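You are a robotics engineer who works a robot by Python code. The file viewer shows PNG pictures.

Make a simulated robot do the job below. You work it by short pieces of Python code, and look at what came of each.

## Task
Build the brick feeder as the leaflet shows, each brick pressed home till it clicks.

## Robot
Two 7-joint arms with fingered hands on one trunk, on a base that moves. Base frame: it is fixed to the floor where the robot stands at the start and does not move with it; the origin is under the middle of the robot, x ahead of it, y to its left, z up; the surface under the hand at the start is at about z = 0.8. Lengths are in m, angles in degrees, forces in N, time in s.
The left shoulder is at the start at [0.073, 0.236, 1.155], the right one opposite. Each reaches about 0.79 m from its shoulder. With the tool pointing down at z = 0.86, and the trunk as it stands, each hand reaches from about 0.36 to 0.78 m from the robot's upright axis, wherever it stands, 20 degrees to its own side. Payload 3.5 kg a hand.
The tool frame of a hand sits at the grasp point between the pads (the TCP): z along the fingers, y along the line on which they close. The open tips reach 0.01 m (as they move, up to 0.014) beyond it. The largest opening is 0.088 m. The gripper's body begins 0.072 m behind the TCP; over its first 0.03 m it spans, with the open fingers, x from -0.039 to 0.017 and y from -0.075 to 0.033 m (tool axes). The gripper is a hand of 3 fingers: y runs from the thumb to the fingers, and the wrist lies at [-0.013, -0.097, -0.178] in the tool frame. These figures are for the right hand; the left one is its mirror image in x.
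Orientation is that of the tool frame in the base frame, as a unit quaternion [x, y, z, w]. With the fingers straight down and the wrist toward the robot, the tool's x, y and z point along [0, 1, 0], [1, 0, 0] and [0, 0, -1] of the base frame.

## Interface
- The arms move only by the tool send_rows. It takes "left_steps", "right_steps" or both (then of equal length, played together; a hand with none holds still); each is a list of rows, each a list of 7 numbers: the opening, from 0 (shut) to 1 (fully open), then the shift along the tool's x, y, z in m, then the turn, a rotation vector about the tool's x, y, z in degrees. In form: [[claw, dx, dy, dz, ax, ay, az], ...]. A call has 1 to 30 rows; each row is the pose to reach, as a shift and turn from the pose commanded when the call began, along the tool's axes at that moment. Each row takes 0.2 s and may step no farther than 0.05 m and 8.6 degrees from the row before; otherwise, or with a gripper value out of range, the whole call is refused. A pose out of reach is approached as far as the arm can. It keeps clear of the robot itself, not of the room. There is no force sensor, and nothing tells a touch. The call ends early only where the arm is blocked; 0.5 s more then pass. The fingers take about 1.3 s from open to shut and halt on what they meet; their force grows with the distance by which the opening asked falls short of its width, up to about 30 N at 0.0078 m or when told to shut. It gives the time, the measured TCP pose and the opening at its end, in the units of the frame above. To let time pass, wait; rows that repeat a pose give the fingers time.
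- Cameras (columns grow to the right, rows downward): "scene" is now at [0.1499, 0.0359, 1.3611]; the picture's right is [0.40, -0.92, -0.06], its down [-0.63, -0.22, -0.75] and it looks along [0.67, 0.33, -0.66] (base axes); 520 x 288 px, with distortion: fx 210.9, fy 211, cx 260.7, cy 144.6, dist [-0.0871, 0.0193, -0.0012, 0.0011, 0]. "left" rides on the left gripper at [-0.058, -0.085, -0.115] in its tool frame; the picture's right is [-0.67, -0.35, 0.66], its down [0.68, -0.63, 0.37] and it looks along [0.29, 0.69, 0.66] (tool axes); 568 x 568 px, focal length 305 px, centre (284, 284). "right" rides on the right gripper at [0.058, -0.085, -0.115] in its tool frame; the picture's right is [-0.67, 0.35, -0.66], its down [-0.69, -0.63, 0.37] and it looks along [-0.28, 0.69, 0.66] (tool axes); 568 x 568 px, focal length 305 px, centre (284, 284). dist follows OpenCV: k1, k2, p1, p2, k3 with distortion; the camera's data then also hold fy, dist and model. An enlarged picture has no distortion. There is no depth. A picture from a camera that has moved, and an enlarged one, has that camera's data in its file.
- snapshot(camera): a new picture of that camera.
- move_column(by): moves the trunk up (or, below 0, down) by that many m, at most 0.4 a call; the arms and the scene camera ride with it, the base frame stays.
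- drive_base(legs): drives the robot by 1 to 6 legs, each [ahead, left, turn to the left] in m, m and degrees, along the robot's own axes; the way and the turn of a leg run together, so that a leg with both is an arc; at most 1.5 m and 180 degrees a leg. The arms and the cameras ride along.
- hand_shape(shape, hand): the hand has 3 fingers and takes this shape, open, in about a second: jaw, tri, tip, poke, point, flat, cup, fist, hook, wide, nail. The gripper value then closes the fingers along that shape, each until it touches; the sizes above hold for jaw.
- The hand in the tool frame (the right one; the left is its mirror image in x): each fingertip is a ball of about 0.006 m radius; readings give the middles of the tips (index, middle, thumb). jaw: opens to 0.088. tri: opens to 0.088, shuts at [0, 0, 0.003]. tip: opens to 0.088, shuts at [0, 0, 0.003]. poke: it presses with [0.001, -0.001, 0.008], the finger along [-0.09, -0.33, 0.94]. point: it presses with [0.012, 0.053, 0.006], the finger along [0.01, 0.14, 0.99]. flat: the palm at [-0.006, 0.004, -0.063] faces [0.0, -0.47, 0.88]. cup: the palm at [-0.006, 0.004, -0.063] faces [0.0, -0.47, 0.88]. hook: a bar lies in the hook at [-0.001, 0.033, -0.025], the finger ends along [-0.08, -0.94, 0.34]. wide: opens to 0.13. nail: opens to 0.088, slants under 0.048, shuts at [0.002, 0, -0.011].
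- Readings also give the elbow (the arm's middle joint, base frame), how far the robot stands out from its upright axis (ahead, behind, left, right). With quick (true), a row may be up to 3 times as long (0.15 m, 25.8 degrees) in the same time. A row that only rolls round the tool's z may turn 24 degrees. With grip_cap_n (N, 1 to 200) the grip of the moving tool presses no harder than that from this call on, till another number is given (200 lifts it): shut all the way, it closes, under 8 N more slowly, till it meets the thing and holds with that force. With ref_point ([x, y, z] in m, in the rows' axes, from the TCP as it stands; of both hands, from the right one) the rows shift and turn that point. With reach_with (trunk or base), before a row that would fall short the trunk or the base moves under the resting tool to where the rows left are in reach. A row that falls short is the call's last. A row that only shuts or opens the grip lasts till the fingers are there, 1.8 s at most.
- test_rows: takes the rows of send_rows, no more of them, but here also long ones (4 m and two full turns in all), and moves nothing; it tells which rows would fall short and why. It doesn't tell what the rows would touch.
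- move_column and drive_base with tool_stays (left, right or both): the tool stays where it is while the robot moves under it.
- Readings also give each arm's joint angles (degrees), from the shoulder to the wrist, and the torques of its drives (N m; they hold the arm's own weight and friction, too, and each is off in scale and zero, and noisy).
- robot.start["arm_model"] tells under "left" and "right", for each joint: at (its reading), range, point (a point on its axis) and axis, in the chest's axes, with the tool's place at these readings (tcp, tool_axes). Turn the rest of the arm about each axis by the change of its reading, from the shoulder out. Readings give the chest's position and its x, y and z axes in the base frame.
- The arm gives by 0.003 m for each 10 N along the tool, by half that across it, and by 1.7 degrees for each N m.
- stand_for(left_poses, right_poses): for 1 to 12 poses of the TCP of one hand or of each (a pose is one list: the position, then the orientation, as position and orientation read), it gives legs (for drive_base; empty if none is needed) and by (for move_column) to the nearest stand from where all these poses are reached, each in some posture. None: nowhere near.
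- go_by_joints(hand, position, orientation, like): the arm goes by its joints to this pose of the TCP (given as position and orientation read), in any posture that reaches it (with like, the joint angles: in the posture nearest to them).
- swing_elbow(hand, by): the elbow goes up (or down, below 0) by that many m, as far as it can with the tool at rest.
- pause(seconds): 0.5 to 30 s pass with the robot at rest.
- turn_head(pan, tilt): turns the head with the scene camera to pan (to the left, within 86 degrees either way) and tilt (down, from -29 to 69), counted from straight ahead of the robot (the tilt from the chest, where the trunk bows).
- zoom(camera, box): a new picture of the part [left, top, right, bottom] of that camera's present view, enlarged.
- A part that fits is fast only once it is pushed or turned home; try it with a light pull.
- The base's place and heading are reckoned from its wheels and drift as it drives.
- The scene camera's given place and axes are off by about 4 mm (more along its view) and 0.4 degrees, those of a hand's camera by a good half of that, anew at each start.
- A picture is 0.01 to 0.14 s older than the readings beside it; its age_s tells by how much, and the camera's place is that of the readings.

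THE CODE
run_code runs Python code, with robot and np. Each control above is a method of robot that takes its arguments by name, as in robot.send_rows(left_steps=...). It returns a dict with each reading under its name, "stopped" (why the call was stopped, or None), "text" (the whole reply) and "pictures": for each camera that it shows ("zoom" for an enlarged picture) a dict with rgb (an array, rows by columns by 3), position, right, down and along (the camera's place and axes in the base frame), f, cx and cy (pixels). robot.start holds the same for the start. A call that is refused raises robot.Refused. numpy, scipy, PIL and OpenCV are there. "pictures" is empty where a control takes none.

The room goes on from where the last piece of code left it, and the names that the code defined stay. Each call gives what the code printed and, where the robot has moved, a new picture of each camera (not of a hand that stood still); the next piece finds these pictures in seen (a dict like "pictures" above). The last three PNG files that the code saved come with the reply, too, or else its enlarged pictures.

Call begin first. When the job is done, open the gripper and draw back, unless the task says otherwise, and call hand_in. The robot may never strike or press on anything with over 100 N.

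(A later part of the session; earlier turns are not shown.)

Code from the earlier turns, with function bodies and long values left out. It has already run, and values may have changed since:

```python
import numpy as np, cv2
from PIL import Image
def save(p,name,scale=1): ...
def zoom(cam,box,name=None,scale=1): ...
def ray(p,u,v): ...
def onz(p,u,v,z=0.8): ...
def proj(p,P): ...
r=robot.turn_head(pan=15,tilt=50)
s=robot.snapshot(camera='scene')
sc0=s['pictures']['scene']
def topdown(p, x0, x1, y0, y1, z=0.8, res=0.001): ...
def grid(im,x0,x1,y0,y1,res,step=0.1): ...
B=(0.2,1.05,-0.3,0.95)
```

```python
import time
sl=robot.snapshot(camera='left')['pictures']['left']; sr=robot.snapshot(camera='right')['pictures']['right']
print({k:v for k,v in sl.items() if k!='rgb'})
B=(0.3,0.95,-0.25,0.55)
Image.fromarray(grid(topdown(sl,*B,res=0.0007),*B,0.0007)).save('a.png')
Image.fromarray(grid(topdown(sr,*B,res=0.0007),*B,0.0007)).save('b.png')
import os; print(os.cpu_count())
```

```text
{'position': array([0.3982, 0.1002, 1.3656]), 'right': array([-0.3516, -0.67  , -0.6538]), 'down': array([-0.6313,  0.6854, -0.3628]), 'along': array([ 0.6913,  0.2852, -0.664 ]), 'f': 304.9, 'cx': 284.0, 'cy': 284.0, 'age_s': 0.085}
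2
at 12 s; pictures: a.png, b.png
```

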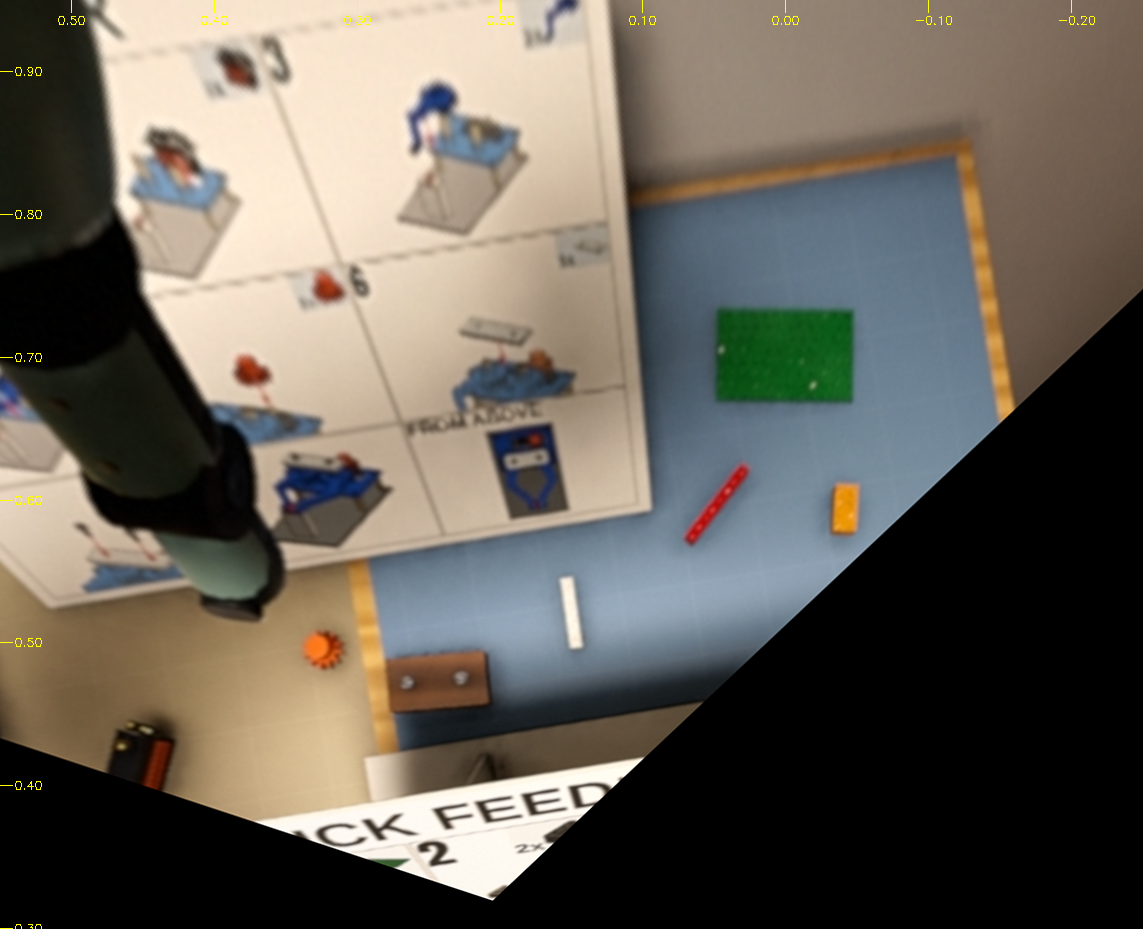

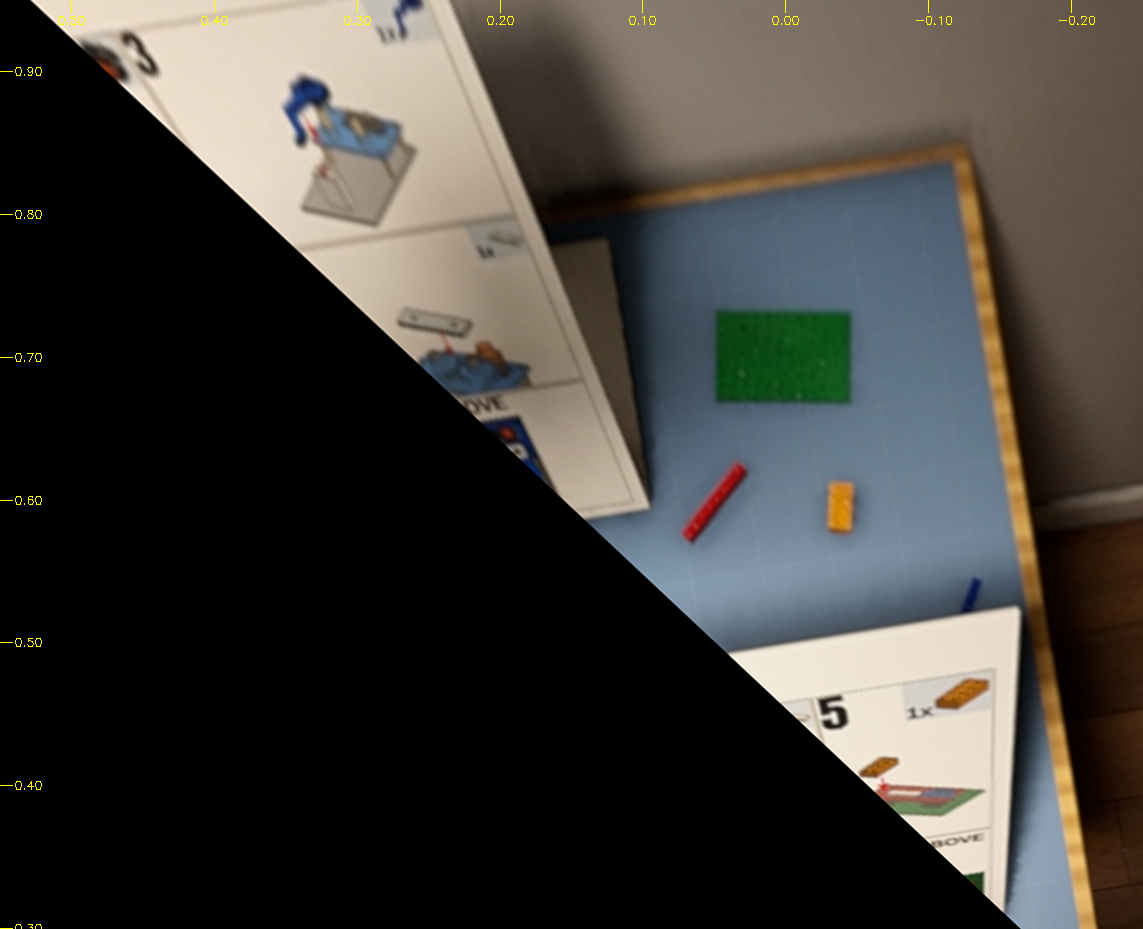

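```python
def tri(obs):
    A=np.zeros((3,3)); b=np.zeros(3); rs=[]
    for p,u,v in obs:
        o,d=ray(p,u,v); M=np.eye(3)-np.outer(d,d); A+=M; b+=M@o; rs.append((o,M))
    X=np.linalg.solve(A,b)
    return X,[float(np.linalg.norm(M@(X-o))) for o,M in rs]
np.set_printoptions(precision=4,suppress=True,linewidth=160)
st=robot.start['pictures']
print('BF TR',tri([(sc0,856/2.5,427/2.5),(sr,125,377),(st['right'],254,314),(st['scene'],426,186)]))
print('BF TL',tri([(sc0,502/2.5,397/2.5),(st['scene'],201,154)]))
print('SG TR',tri([(sc0,699/2.5,241/2.5),(sr,129,103),(sl,330,219),(st['left'],202,103)]))
print('SG TL',tri([(sc0,444/2.5,226/2.5),(sl,170,422)]))
print('SG BR',tri([(sr,31,250),(sl,467,331),(st['left'],420,283)]))
print('table far right corner',tri([(sr,206,257),(sl,463,168),(st['left'],425,82),(st['right'],260,213)]))
for nm,uv in dict(tblFR=(861,662),tblFL=(190,582),BFbl=(513,589),BFbr=(811,619),TPbr=(316,371),).items(): print(nm,onz(sc0,uv[0]/2.5,uv[1]/2.5))
print('floor corner',onz(sc0,1062/2.5,530/2.5,0), onz(sc0,850/2.5,513/2.5,0),onz(sc0,1078/2.5,605/2.5,0),onz(sc0,1130/2.5,715/2.5,0))
```

```text
BF TR (array([ 0.4508, -0.1277,  1.0612]), [0.0021357626030737214, 0.00048291909225426917, 0.0023357800663619424, 0.0005957395270564931])
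BF TL (array([0.3866, 0.2948, 1.0595]), [0.0003936089520124, 0.0003936089520124963])
SG TR (array([0.7385, 0.1184, 1.0659]), [0.0038482491085358806, 0.0021295264173307126, 0.002179574068862388, 0.000469157132927211])
SG TL (array([0.6754, 0.5362, 1.0663]), [0.0014867455298511634, 0.001486745529851161])
SG BR (array([0.5944, 0.0952, 0.8013]), [0.0023744513953131573, 0.0019257494719119143, 0.0009577352215212571])
table far right corner (array([ 0.8467, -0.1256,  0.8032]), [0.0024984172379821485, 0.0022022702677721106, 0.0013679332441751313, 0.0020408050673450828])
tblFR [ 0.2625 -0.2178  0.8   ]
tblFL [0.0988 0.7515 0.8   ]
BFbl [0.2346 0.2715 0.8   ]
BFbr [ 0.3027 -0.1469  0.8   ]
TPbr [0.5054 0.8202 0.8   ]
floor corner [ 0.998  -1.0971  0.    ] [ 0.8973 -0.414   0.    ] [ 0.7588 -1.0972  0.    ] [ 0.4875 -1.1746  0.    ]
at 12 s; pictures: none, as the robot has not moved
```

```python
r=robot.move_column(by=-0.25,tool_stays='both')
print(r['text'])
r=robot.turn_head(pan=10,tilt=42)
sc1=robot.snapshot(camera='scene')['pictures']['scene']
save(sc1,'a.png',2)
```

```text
clock: 16.0
left_position: [0.4816, 0.1582, 1.2505]
left_orientation: [0.707, 0.707, -0.002, -0.001]
left_grip_width: 0.0874
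left_shape: jaw
left_fingertips: [[-0.0037, 0.0489, 0.0025], [0.0091, 0.0495, 0.0032], [-0.0005, -0.0505, 0.0011]]
left_joint angles: [123.5, 68.0, -61.0, 99.9, 135.2, -124.6, 104.0]
left_joint torques: [10.45, 1.16, 3.94, -1.69, -0.3, 0.18, 0.11]
left_elbow: [0.2818, 0.4007, 1.2896]
right_position: [0.4381, -0.1403, 1.289]
right_orientation: [0.707, 0.707, -0.001, -0.002]
right_grip_width: 0.0875
right_shape: jaw
right_fingertips: [[0.0053, 0.0488, 0.002], [-0.0083, 0.0499, 0.0035], [0.0002, -0.0508, 0.0009]]
right_joint angles: [141.4, 69.7, -75.3, 100.1, -118.7, 120.8, -158.4]
right_joint torques: [8.49, 0.66, 2.51, -2.55, -0.19, -0.33, 0.1]
right_elbow: [0.2387, -0.3917, 1.3421]
trunk travel left (down, up): [-0.195, 0.26]
robot x, y, heading: [0.0013, -0.0013, 0.0]
stands out: [0.547, 0.23, 0.47, 0.456]
chest position: [0.0267, 0.0007, 1.1181]
chest axes: [[0.9839, 0.0, -0.1788], [0.0, 1.0, -0.0001], [0.1788, 0.0001, 0.9839]]
head pan, tilt: [14.9, 49.9]
at 17 s; pictures: scene, a.png
```

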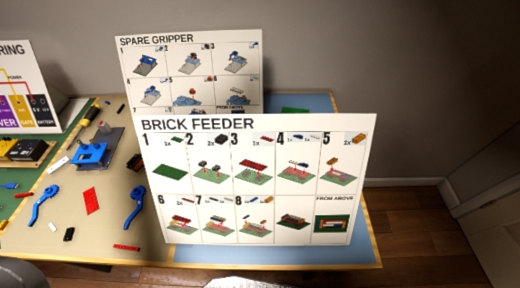

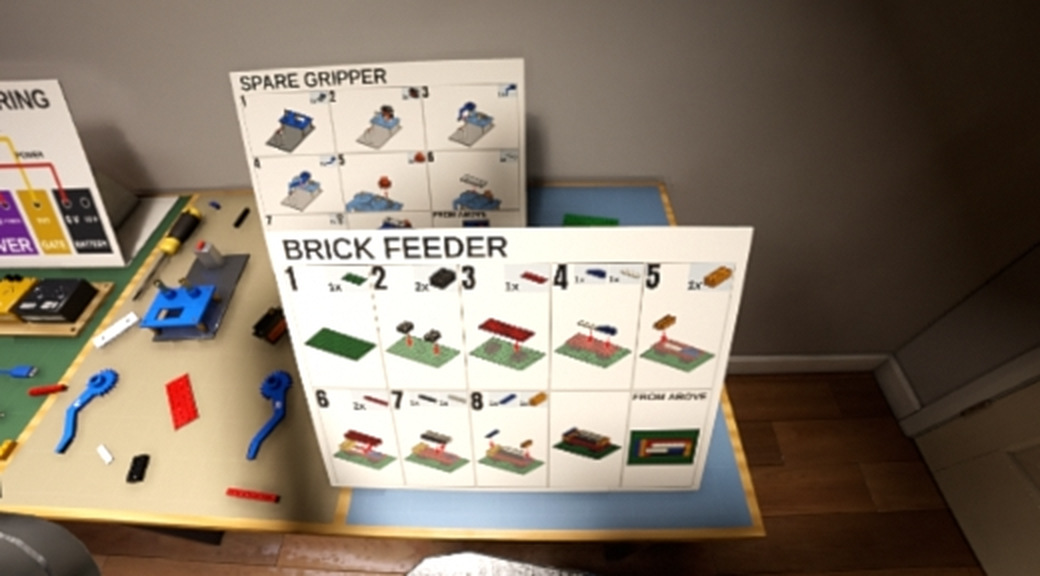

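```python
LTL=np.array([0.3866,0.2948,1.0595]); LTR=np.array([0.4508,-0.1277,1.0612]); LBL=np.array([0.2346,0.2715,0.8])
ea=(LTR-LTL); LW=np.linalg.norm(ea); ea/=LW; eb=(LBL-LTL); eb-=ea*(eb@ea); LH=np.linalg.norm(eb); eb/=LH
print(LW,LH)
def leaf(a0,a1,b0,b1,res=0.00008,name='a.png'):
    A,Bq=np.meshgrid(np.arange(a0,a1,res),np.arange(b0,b1,res))
    P=LTL+A.ravel()[:,None]*ea+Bq.ravel()[:,None]*eb
    uv=proj(sc1,P); lo=uv.min(0)-2; hi=uv.max(0)+2
    z=zoom('scene',[float(lo[0]),float(lo[1]),float(hi[0]),float(hi[1])])
    uv=proj(z,P).astype(np.float32)
    im=cv2.remap(np.asarray(z['rgb']).astype(np.uint8),uv[:,0].reshape(A.shape),uv[:,1].reshape(A.shape),cv2.INTER_CUBIC)
    Image.fromarray(im).save(name); return im
i2=leaf(0.088,0.178,0.075,0.155,name='a.png')
i3=leaf(0.17,0.26,0.075,0.155,name='b.png')
i4=leaf(0.252,0.342,0.075,0.155,name='c.png')
```

```text
0.427353226266048 0.30163960081489416
at 17 s; pictures: a.png, b.png, c.png
```

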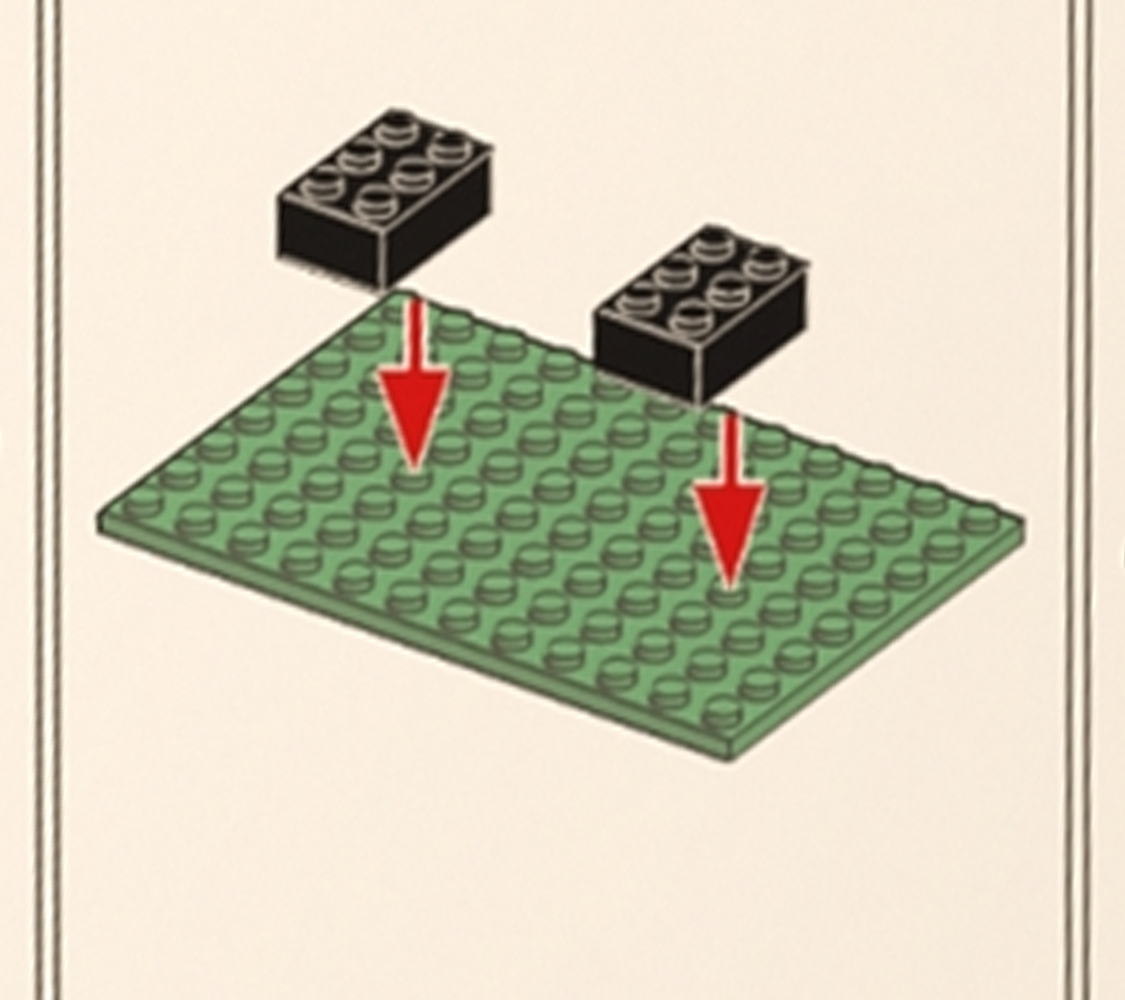

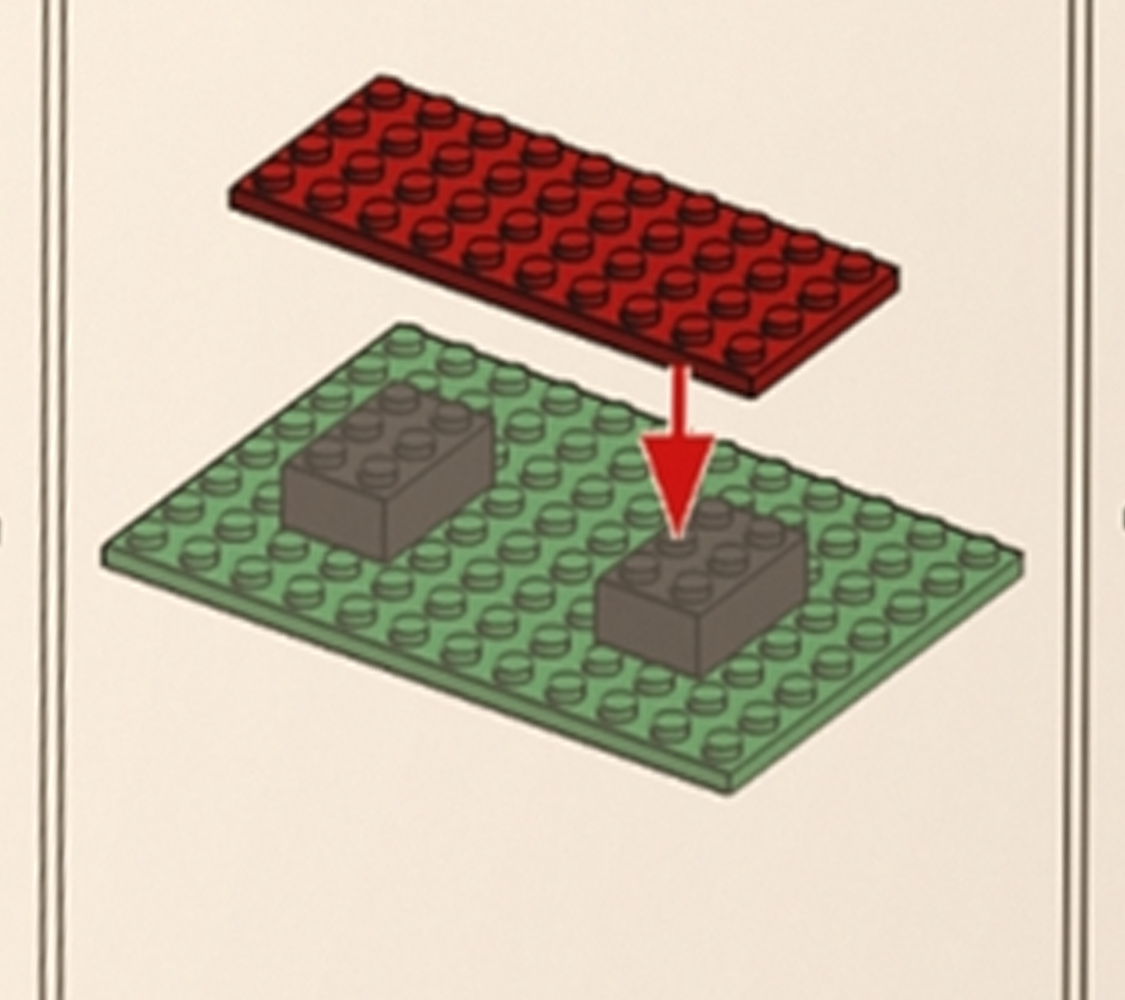

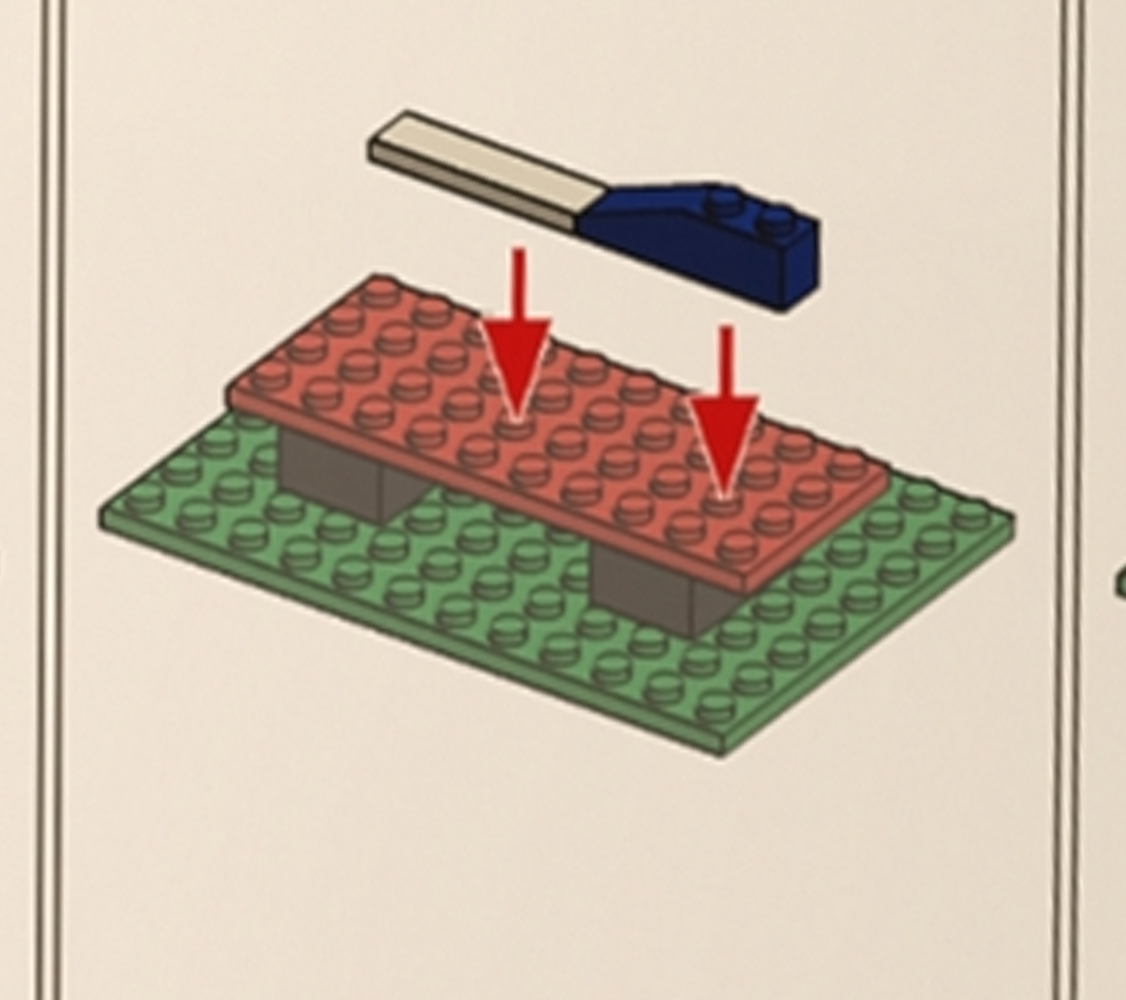

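```python
res=0.00013
i5=leaf(0.335,0.42,0.04,0.155,res); i6=leaf(0.008,0.093,0.168,0.283,res); i7=leaf(0.09,0.175,0.168,0.283,res); i8=leaf(0.172,0.257,0.168,0.283,res); i9=leaf(0.254,0.339,0.168,0.283,res); i10=leaf(0.335,0.42,0.168,0.283,res)
def hcat(ims):
    h=min(i.shape[0] for i in ims); return np.concatenate([i[:h] for i in ims],1)
Image.fromarray(hcat([i5,i6])).save('a.png');Image.fromarray(hcat([i7,i8])).save('b.png');Image.fromarray(hcat([i9,i10])).save('c.png')
```

```text
at 17 s; pictures: a.png, b.png, c.png
```

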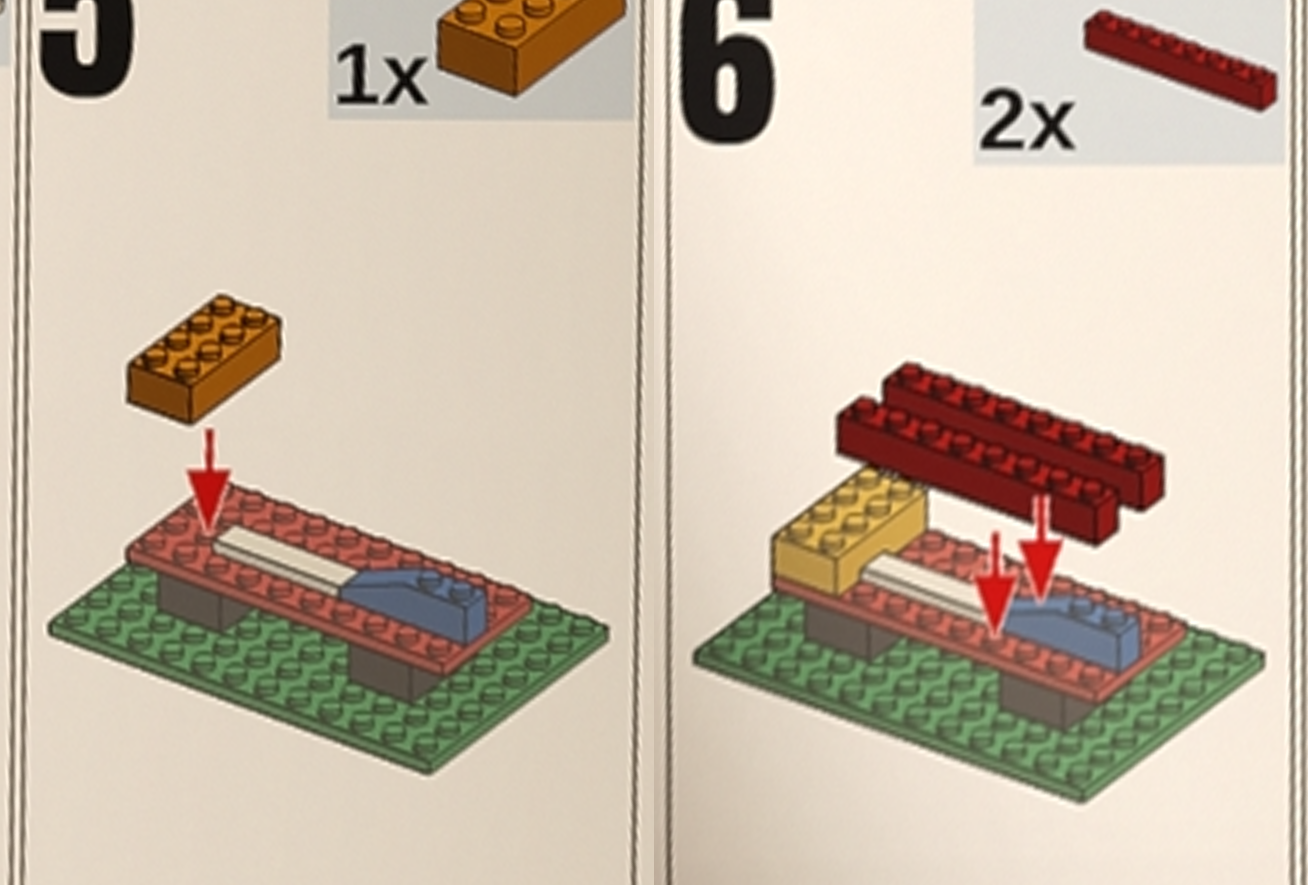

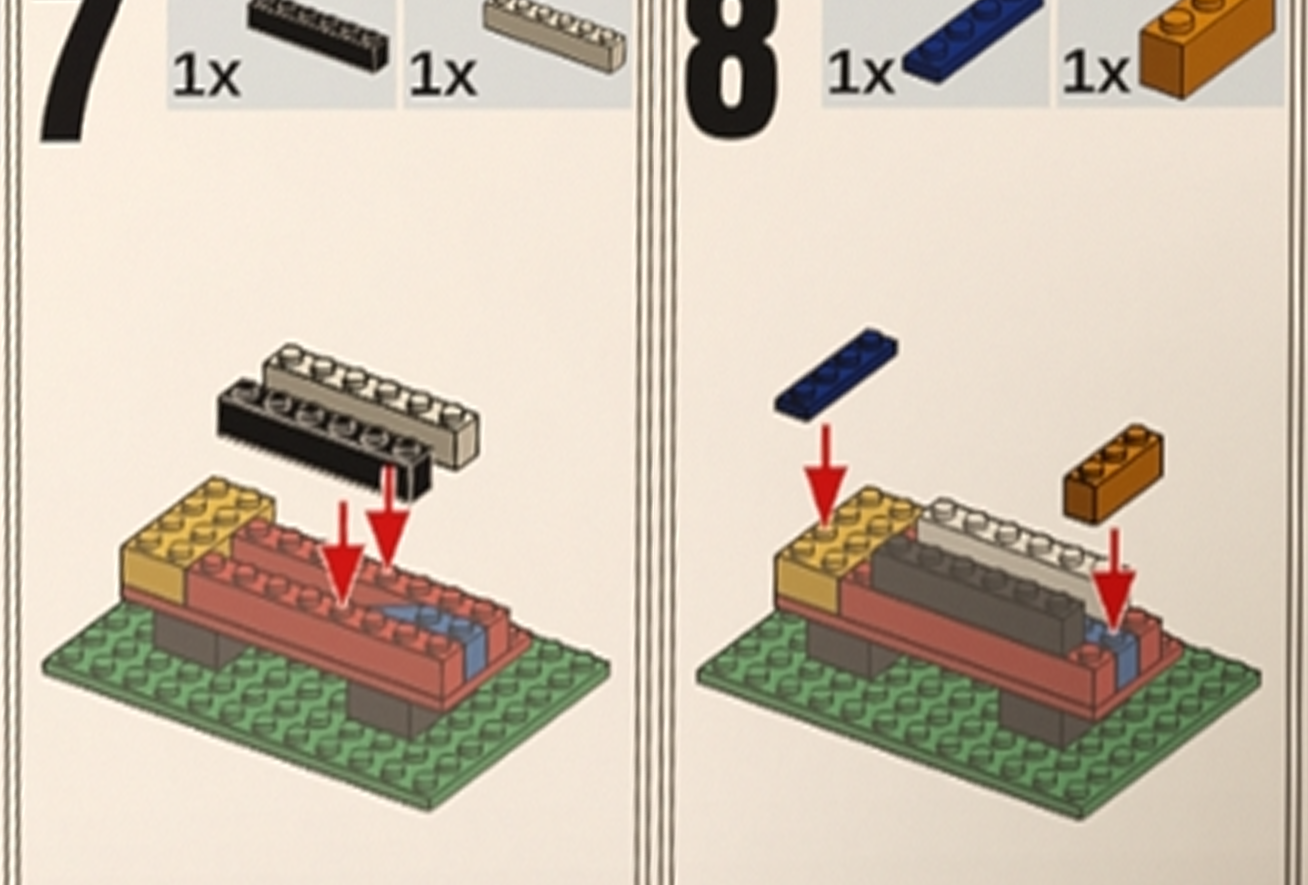

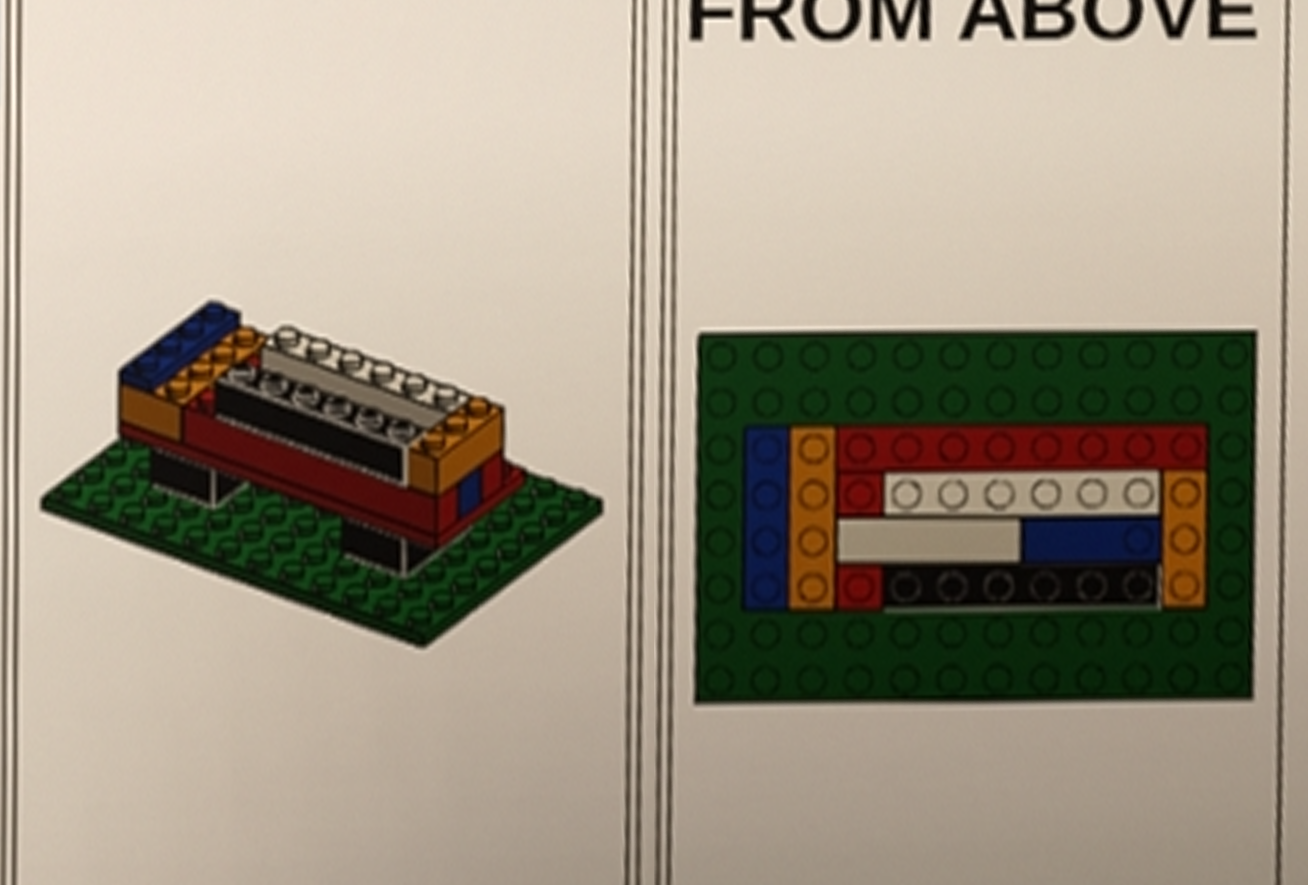

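```python
src=r'''
import numpy as np, cv2, time
from scipy.spatial.transform import Rotation as Rot
S={}   # last readings
cmd={} # tracked commanded poses
grip={'left':1.0,'right':1.0}
def upd(r):
    for k,v in r.items():
        if k not in('pictures','text'): S[k]=v
    return r
def meas(h): return np.array(S[h+'_position']),Rot.from_quat(S[h+'_orientation']).as_matrix()
def sync(h=None):
    for hh in ([h] if h else ['left','right']): cmd[hh]=meas(hh)
R0=np.array([[0,1,0],[1,0,0],[0,0,-1.]]).T
def Rz(a): return Rot.from_euler('z',a,degrees=True).as_matrix()
def Rx(a): return Rot.from_euler('x',a,degrees=True).as_matrix()
def Ry(a): return Rot.from_euler('y',a,degrees=True).as_matrix()
def down(yaw,pitch=0,roll=0): return Rz(yaw)@R0@Rx(pitch)@Ry(roll)
def mkrows(h,way,step=0.025,astep=6,g=None):
    p0,Ra=cmd[h]; pc,Rc=p0,Ra; out=[]
    for (p,R) in way:
        p=np.array(p,float); R=Rc if R is None else R
        rv=Rot.from_matrix(Rc.T@R).as_rotvec()
        n=max(1,int(np.ceil(max(np.linalg.norm(p-pc)/step,np.degrees(np.linalg.norm(rv))/astep)-1e-9)))
        for i in range(1,n+1):
            out.append((pc+(p-pc)*i/n,Rc@Rot.from_rotvec(rv*i/n).as_matrix()))
        pc,Rc=p,R
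    return out
def rel(h,poses,g):
    p0,Ra=cmd[h]
    return [[float(g)]+[float(x) for x in Ra.T@(p-p0)]+[float(x) for x in Rot.from_matrix(Ra.T@R).as_rotvec(degrees=True)] for p,R in poses]
def go(h,p=None,R=None,g=None,step=0.025,astep=6,way=None,hold=0,quiet=True,**kw):
    if g is not None: grip[h]=g
    if way is None: way=[(cmd[h][0] if p is None else p,R)]
    poses=mkrows(h,way,step,astep); poses+= [poses[-1]]*hold
    while poses:
        ch=poses[:25]; poses=poses[25:]
        r=upd(robot.send_rows(**{h+'_steps':rel(h,ch,grip[h])},**kw))
        if r['stopped']:
            print('STOPPED',r['stopped']); print(r['text'][:600]); sync(h); return False
        cmd[h]=ch[-1]
    pm,Rm=meas(h); e=pm-cmd[h][0]; ea=Rot.from_matrix(Rm@cmd[h][1].T).as_rotvec(degrees=True)
    if not quiet or np.linalg.norm(e)>0.003: print(h,'at',pm,'err mm',np.round(e*1000,1),'deg',np.round(ea,2),'w',S[h+'_grip_width'],'elbow',S[h+'_elbow'])
    return True
def dgo(h,d,**kw): return go(h,cmd[h][0]+np.array(d),**kw)
def test(h,way):
    poses=[(np.array(p,float),cmd[h][1] if R is None else R) for p,R in way]
    r=robot.test_rows(**{h+'_steps':rel(h,poses,grip[h])}); return r['text']
def snap(c): return robot.snapshot(camera=c)['pictures'][c]
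def quat(R): return [float(x) for x in Rot.from_matrix(R).as_quat()]
def status():
    for k in ['clock','left_position','left_elbow','left_joint angles','left_grip_width','right_position','right_elbow','right_joint angles','right_grip_width','robot x, y, heading','chest position','stands out','trunk travel left (down, up)']: print(k,S.get(k))
'''
open('lib1.py','w').write(src); exec(src)
upd(robot.move_column(by=0.2,tool_stays='both')); sync(); status()
upd(robot.hand_shape(shape='nail',hand='right'))
print(S['right_fingertips'],S['right_grip_width'])
upd(robot.turn_head(pan=-20,tilt=35))
sc=snap('scene'); uv=proj(sc,meas('right')[0])[0]; print(uv)
z=zoom('scene',[uv[0]-60,uv[1]-45,uv[0]+60,uv[1]+22],'a.png',2)
z=zoom('right',[150,180,450,480],'b.png',1.5)
```

```text
clock 20.7
left_position [0.4827, 0.1584, 1.2496]
left_elbow [0.2594, 0.4282, 1.3945]
left_joint angles [85.9, 63.8, -63.5, 114.2, 99.3, -100.2, 101.1]
left_grip_width 0.0874
right_position [0.438, -0.1417, 1.2871]
right_elbow [0.2362, -0.4238, 1.4677]
right_joint angles [106.0, 68.5, -79.3, 121.3, -128.8, 93.8, -129.6]
right_grip_width 0.0875
robot x, y, heading [0.0013, -0.0013, 0.0]
chest position [-0.0233, 0.0006, 1.3204]
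stands out [0.547, 0.23, 0.49, 0.489]
trunk travel left (down, up) [-0.395, 0.06]
[[-0.0002, 0.0477, 0.0022], [-0.007, -0.003, -0.0365], [0.0002, -0.0508, 0.0009]] 0.0861
[251.7921 141.7794]
at 23 s; pictures: scene, a.png, b.png
```

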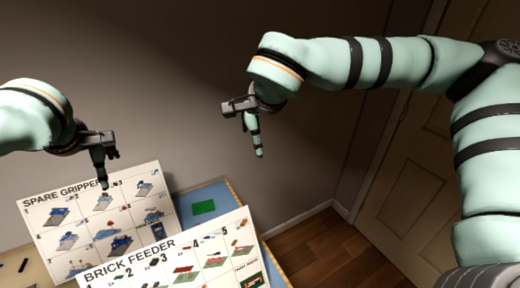

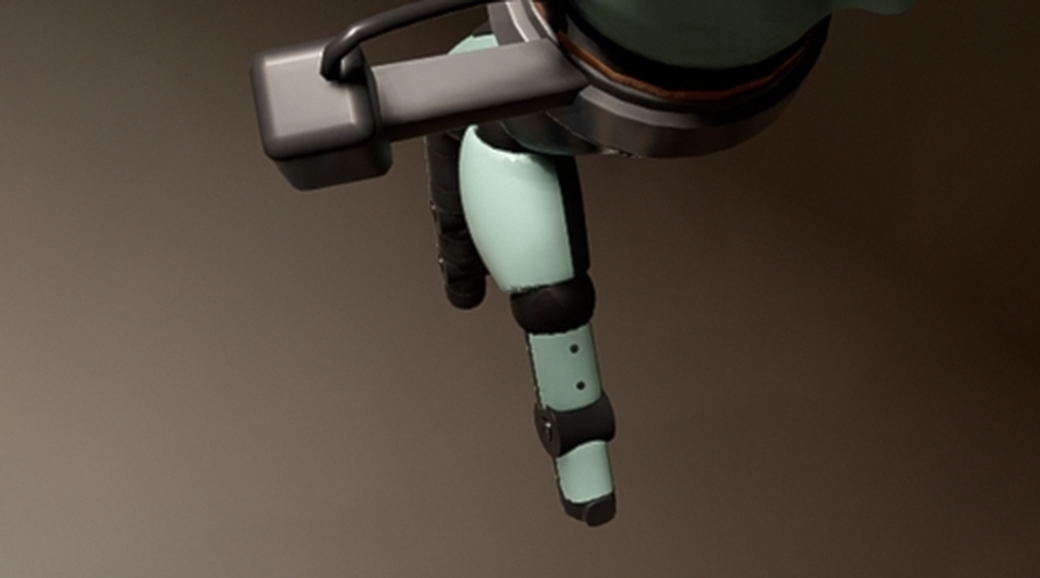

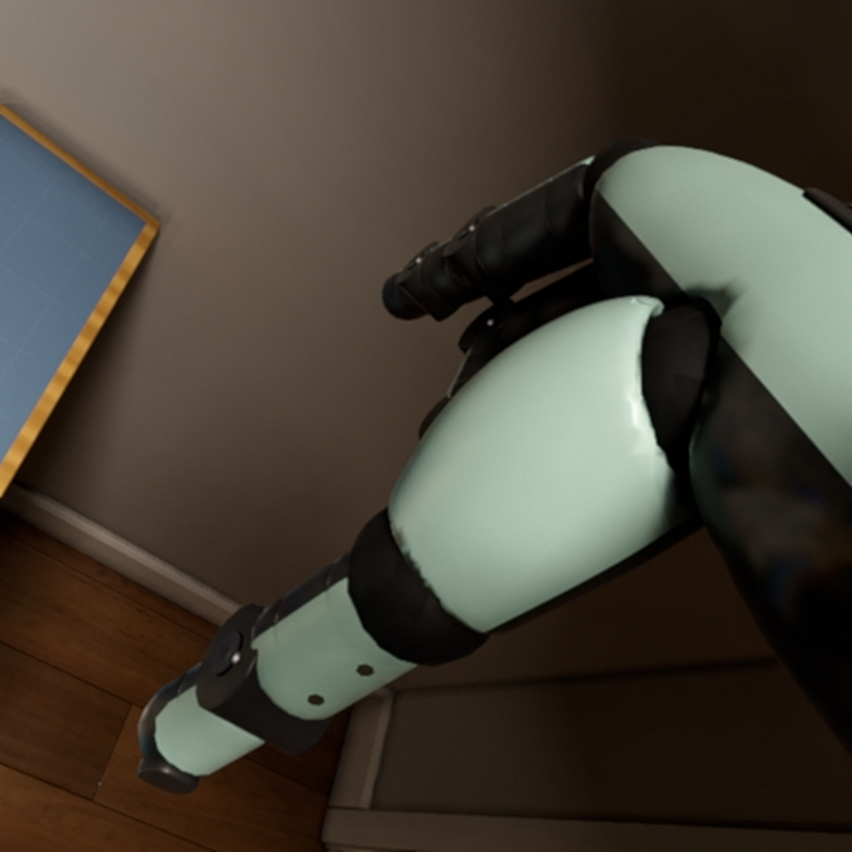

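```python
print(sc['position'])
Rt=down(75,0,0)
# tilt so that tool x points to the camera
p=np.array([0.40,-0.08,1.36])
v=np.array(sc['position'])-p; v/=np.linalg.norm(v)
x=v; y=np.cross([0,0,-1.],x); y/=np.linalg.norm(y); zz=np.cross(x,y); Rt=np.stack([x,y,zz],1); print(Rt)
print(test('right',[(p,Rt)]))
```

```text
[ 0.083  -0.0303  1.5475]
[[-0.853   0.1549 -0.4984]
 [ 0.1337  0.9879  0.0781]
 [ 0.5045  0.     -0.8634]]
right hand would fall short: row 1 (row 1: joint 7 at its end (1 is at the shoulder); short by 0.054 m and 46.0 degrees; another posture of the arm reaches the last pose; with reach_with the robot looks for a place from which the rows are in reach)
right fingertips at the last pose, as now bent (base frame): [[0.404, -0.032, 1.36], [0.423, -0.087, 1.392], [0.39, -0.129, 1.361]]
at 23 s; pictures: scene
```

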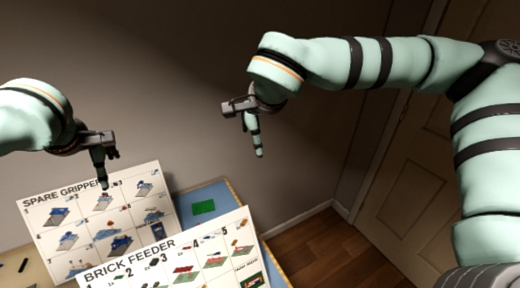

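```python
src=r'''
from scipy.optimize import least_squares
AM=robot.start['arm_model']
def chest(): return np.array(S['chest position']),np.array(S['chest axes']).T
def fk(h,q,ch=None):
    m=AM[h]; cp,cR=ch if ch is not None else chest()
    R=np.eye(3); t=np.zeros(3); pts=[]
    for i in range(7):
        a=np.array(m['axis'][i]); a=a/np.linalg.norm(a); pt=np.array(m['point'][i])
        pts.append(cp+cR@(R@pt+t))
        th=np.radians(q[i]-m['at'][i]); K=np.array([[0,-a[2],a[1]],[a[2],0,-a[0]],[-a[1],a[0],0]])
        Ri=np.eye(3)+np.sin(th)*K+(1-np.cos(th))*K@K
        t=t+R@(pt-Ri@pt); R=R@Ri
    return cp+cR@(R@np.array(m['tcp'])+t), cR@R@np.array(m['tool_axes']).T, np.array(pts)
def ik(h,p,R,q0,ch=None,w=0.0003):
    rg=np.array(AM[h]['range'],float); q0=np.clip(np.array(q0,float),rg[:,0]+1,rg[:,1]-1)
    def f(q):
        pp,RR,_=fk(h,q,ch); E=RR@R.T
        return np.concatenate([(pp-p)*10,Rot.from_matrix(E).as_rotvec(),w*0.1*(q-q0)])
    s=least_squares(f,q0,bounds=(rg[:,0],rg[:,1]),max_nfev=60)
    return s.x,np.linalg.norm(s.fun[:6])
'''
open('lib2.py','w').write(src); exec(src)
for h in['left','right']:
    pp,RR,pts=fk(h,S[h+'_joint angles']); print(pp,meas(h)[0],Rot.from_matrix(RR@meas(h)[1].T).as_rotvec(degrees=True)); print(pts,S[h+'_elbow'])
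q=S['right_joint angles']
for yaw in [-90,-60,-30,0,30,60,90,120]:
    qq,e=ik('right',np.array([0.45,-0.15,1.2]),down(yaw),q); print(yaw,np.round(qq),round(e,4))
```

```text
[0.48   0.159  1.2529] [0.4826 0.1583 1.2491] [-0.0065 -0.249   0.0677]
[[0.013  0.1735 1.3207]
 [0.033  0.2355 1.3382]
 [0.0951 0.2994 1.3529]
 [0.2596 0.4284 1.3927]
 [0.3169 0.3532 1.4093]
 [0.3831 0.1717 1.4307]
 [0.4162 0.1718 1.3868]] [0.2605, 0.4283, 1.395]
[ 0.4348 -0.1414  1.2899] [ 0.438  -0.1403  1.2887] [-0.0392 -0.2674 -0.0831]
[[ 0.013  -0.1725  1.3207]
 [ 0.0324 -0.2324  1.3448]
 [ 0.0869 -0.2952  1.3801]
 [ 0.2339 -0.4216  1.4678]
 [ 0.2843 -0.3405  1.4763]
 [ 0.3381 -0.1539  1.4679]
 [ 0.3712 -0.1539  1.4239]] [0.2319, -0.4212, 1.4681]
-90 [ 107.   41.  -97.   94. -134.  138.  -75.] 0.0
-60 [ 106.   48.  -94.  108. -141.  125.  -86.] 0.0
-30 [ 102.   57.  -90.  118. -145.  109. -101.] 0.0
0 [  95.   67.  -84.  123. -140.   86. -121.] 0.0
30 [  89.   73.  -80.  120. -121.   63. -152.] 0.0
60 [ 123.   70. -125.  119.  -90.   23. -172.] 0.1806
90 [ 129.   54. -143.   96. -161.  -52.  -80.] 0.0
120 [ 120.   50. -133.   82. -161.  -80.  -87.] 0.0
at 23 s; pictures: none, as the robot has not moved
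```

```python
sync()
p=np.array([0.36,-0.2,1.36])
v=np.array(sc['position'])-p; v/=np.linalg.norm(v)
x=-v; y=np.cross([0,0,-1.],x); y/=np.linalg.norm(y); zz=np.cross(x,y); Rt=np.stack([x,y,zz],1); print(Rt)
print(test('right',[(p,Rt)]))
p=np.array([0.40,-0.16,1.33]); Rt=down(-95)
print(test('right',[(p,Rt)]))
```

```text
[[ 0.7385 -0.5224 -0.4263]
 [-0.4524 -0.8527  0.2611]
 [-0.4999 -0.     -0.8661]]
every row is in reach
right fingertips at the last pose, as now bent (base frame): [[0.332, -0.241, 1.358], [0.371, -0.205, 1.398], [0.384, -0.158, 1.36]]
every row is in reach
right fingertips at the last pose, as now bent (base frame): [[0.394, -0.209, 1.328], [0.391, -0.157, 1.369], [0.402, -0.111, 1.329]]
at 23 s; pictures: scene
```

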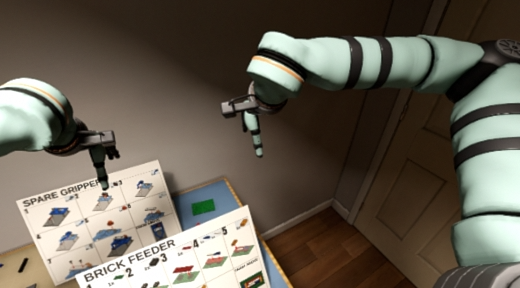

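```python
p=np.array([0.36,-0.2,1.36]); Rt=np.stack([x,y,zz],1)
go('right',p,Rt,quiet=False)
upd(robot.turn_head(pan=-30,tilt=28))
def view(cam,P,half,name=None,scale=1):
    s=snap(cam); uv=proj(s,P)[0]; d=(np.array(P)-s['position'])@s['along']; hp=half*s['f']/d
    asp=288/520 if cam=='scene' else 1
    return zoom(cam,[float(uv[0]-hp),float(uv[1]-hp*asp),float(uv[0]+hp),float(uv[1]+hp*asp)],name,scale)
ims=[]
for shape in['nail','tip','jaw']:
    upd(robot.hand_shape(shape=shape,hand='right')); row=[]
    for g in [0.4,0.2,0.09]:
        go('right',g=g,hold=1); print(shape,g,S['right_grip_width'],S['right_fingertips'])
        z=view('scene',p-Rt[:,2]*0.012,0.05); row.append(z['rgb'][:288])
    ims.append(np.concatenate(row,1))
im=np.concatenate(ims,0).astype(float); im=255*(im/255)**0.6
Image.fromarray(im.astype(np.uint8)).save('a.png')
```

```text
right at [ 0.3565 -0.201   1.3597] err mm [-3.5 -1.  -0.3] deg [-0.05 -0.12  0.02] w 0.0861 elbow [0.2154, -0.2757, 1.5856]
right at [ 0.3567 -0.201   1.3596] err mm [-3.3 -1.  -0.4] deg [-0.05 -0.12  0.02] w 0.0341 elbow [0.2154, -0.2757, 1.5856]
nail 0.4 0.0341 [[0.0008, 0.0233, -0.0099], [-0.0081, -0.0027, -0.0394], [-0.0002, -0.0238, -0.0111]]
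right at [ 0.3567 -0.201   1.3596] err mm [-3.3 -1.  -0.4] deg [-0.05 -0.12  0.02] w 0.0182 elbow [0.2154, -0.2757, 1.5856]
nail 0.2 0.0182 [[0.0018, 0.0145, -0.011], [-0.0077, -0.0026, -0.0392], [0.0018, -0.0143, -0.0124]]
right at [ 0.3567 -0.201   1.3596] err mm [-3.3 -1.  -0.4] deg [-0.05 -0.12  0.02] w 0.0071 elbow [0.2154, -0.2757, 1.5856]
nail 0.09 0.0071 [[0.0029, 0.0091, -0.0107], [-0.0077, -0.0026, -0.0392], [0.0023, -0.0089, -0.0114]]
right at [ 0.3567 -0.201   1.3596] err mm [-3.3 -1.  -0.4] deg [-0.05 -0.12  0.02] w 0.0326 elbow [0.2154, -0.2757, 1.5856]
tip 0.4 0.0326 [[-0.0004, 0.0235, 0.0033], [-0.0064, -0.0034, -0.0401], [0.0, -0.0242, 0.0028]]
right at [ 0.3567 -0.201   1.3596] err mm [-3.3 -1.  -0.4] deg [-0.05 -0.12  0.02] w 0.0183 elbow [0.2154, -0.2757, 1.5856]
tip 0.2 0.0183 [[0.0002, 0.0131, 0.0029], [-0.0079, -0.0025, -0.04], [0.0, -0.0141, 0.0021]]
right at [ 0.3567 -0.201   1.3596] err mm [-3.3 -1.  -0.4] deg [-0.05 -0.12  0.02] w 0.0075 elbow [0.2154, -0.2757, 1.5856]
tip 0.09 0.0075 [[0.0013, 0.0097, 0.0035], [-0.0078, -0.0029, -0.0387], [-0.0005, -0.0109, 0.0025]]
right at [ 0.3567 -0.201   1.3596] err mm [-3.3 -1.  -0.4] deg [-0.05 -0.12  0.02] w 0.0346 elbow [0.2154, -0.2757, 1.5856]
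jaw 0.4 0.0346 [[0.0052, 0.0233, 0.0039], [-0.0087, 0.0226, 0.0023], [-0.0001, -0.0244, 0.0024]]
right at [ 0.3567 -0.201   1.3596] err mm [-3.3 -1.  -0.4] deg [-0.05 -0.12  0.02] w 0.0175 elbow [0.2154, -0.2757, 1.5856]
jaw 0.2 0.0175 [[0.0052, 0.0136, 0.0032], [-0.009, 0.0137, 0.0025], [-0.0005, -0.0147, 0.0036]]
right at [ 0.3567 -0.201   1.3596] err mm [-3.3 -1.  -0.4] deg [-0.05 -0.12  0.02] w 0.0075 elbow [0.2154, -0.2757, 1.5856]
jaw 0.09 0.0075 [[0.0047, 0.0103, 0.0043], [-0.0077, 0.01, 0.0029], [-0.0001, -0.0097, 0.0014]]
at 46 s; pictures: scene, right, a.png
```

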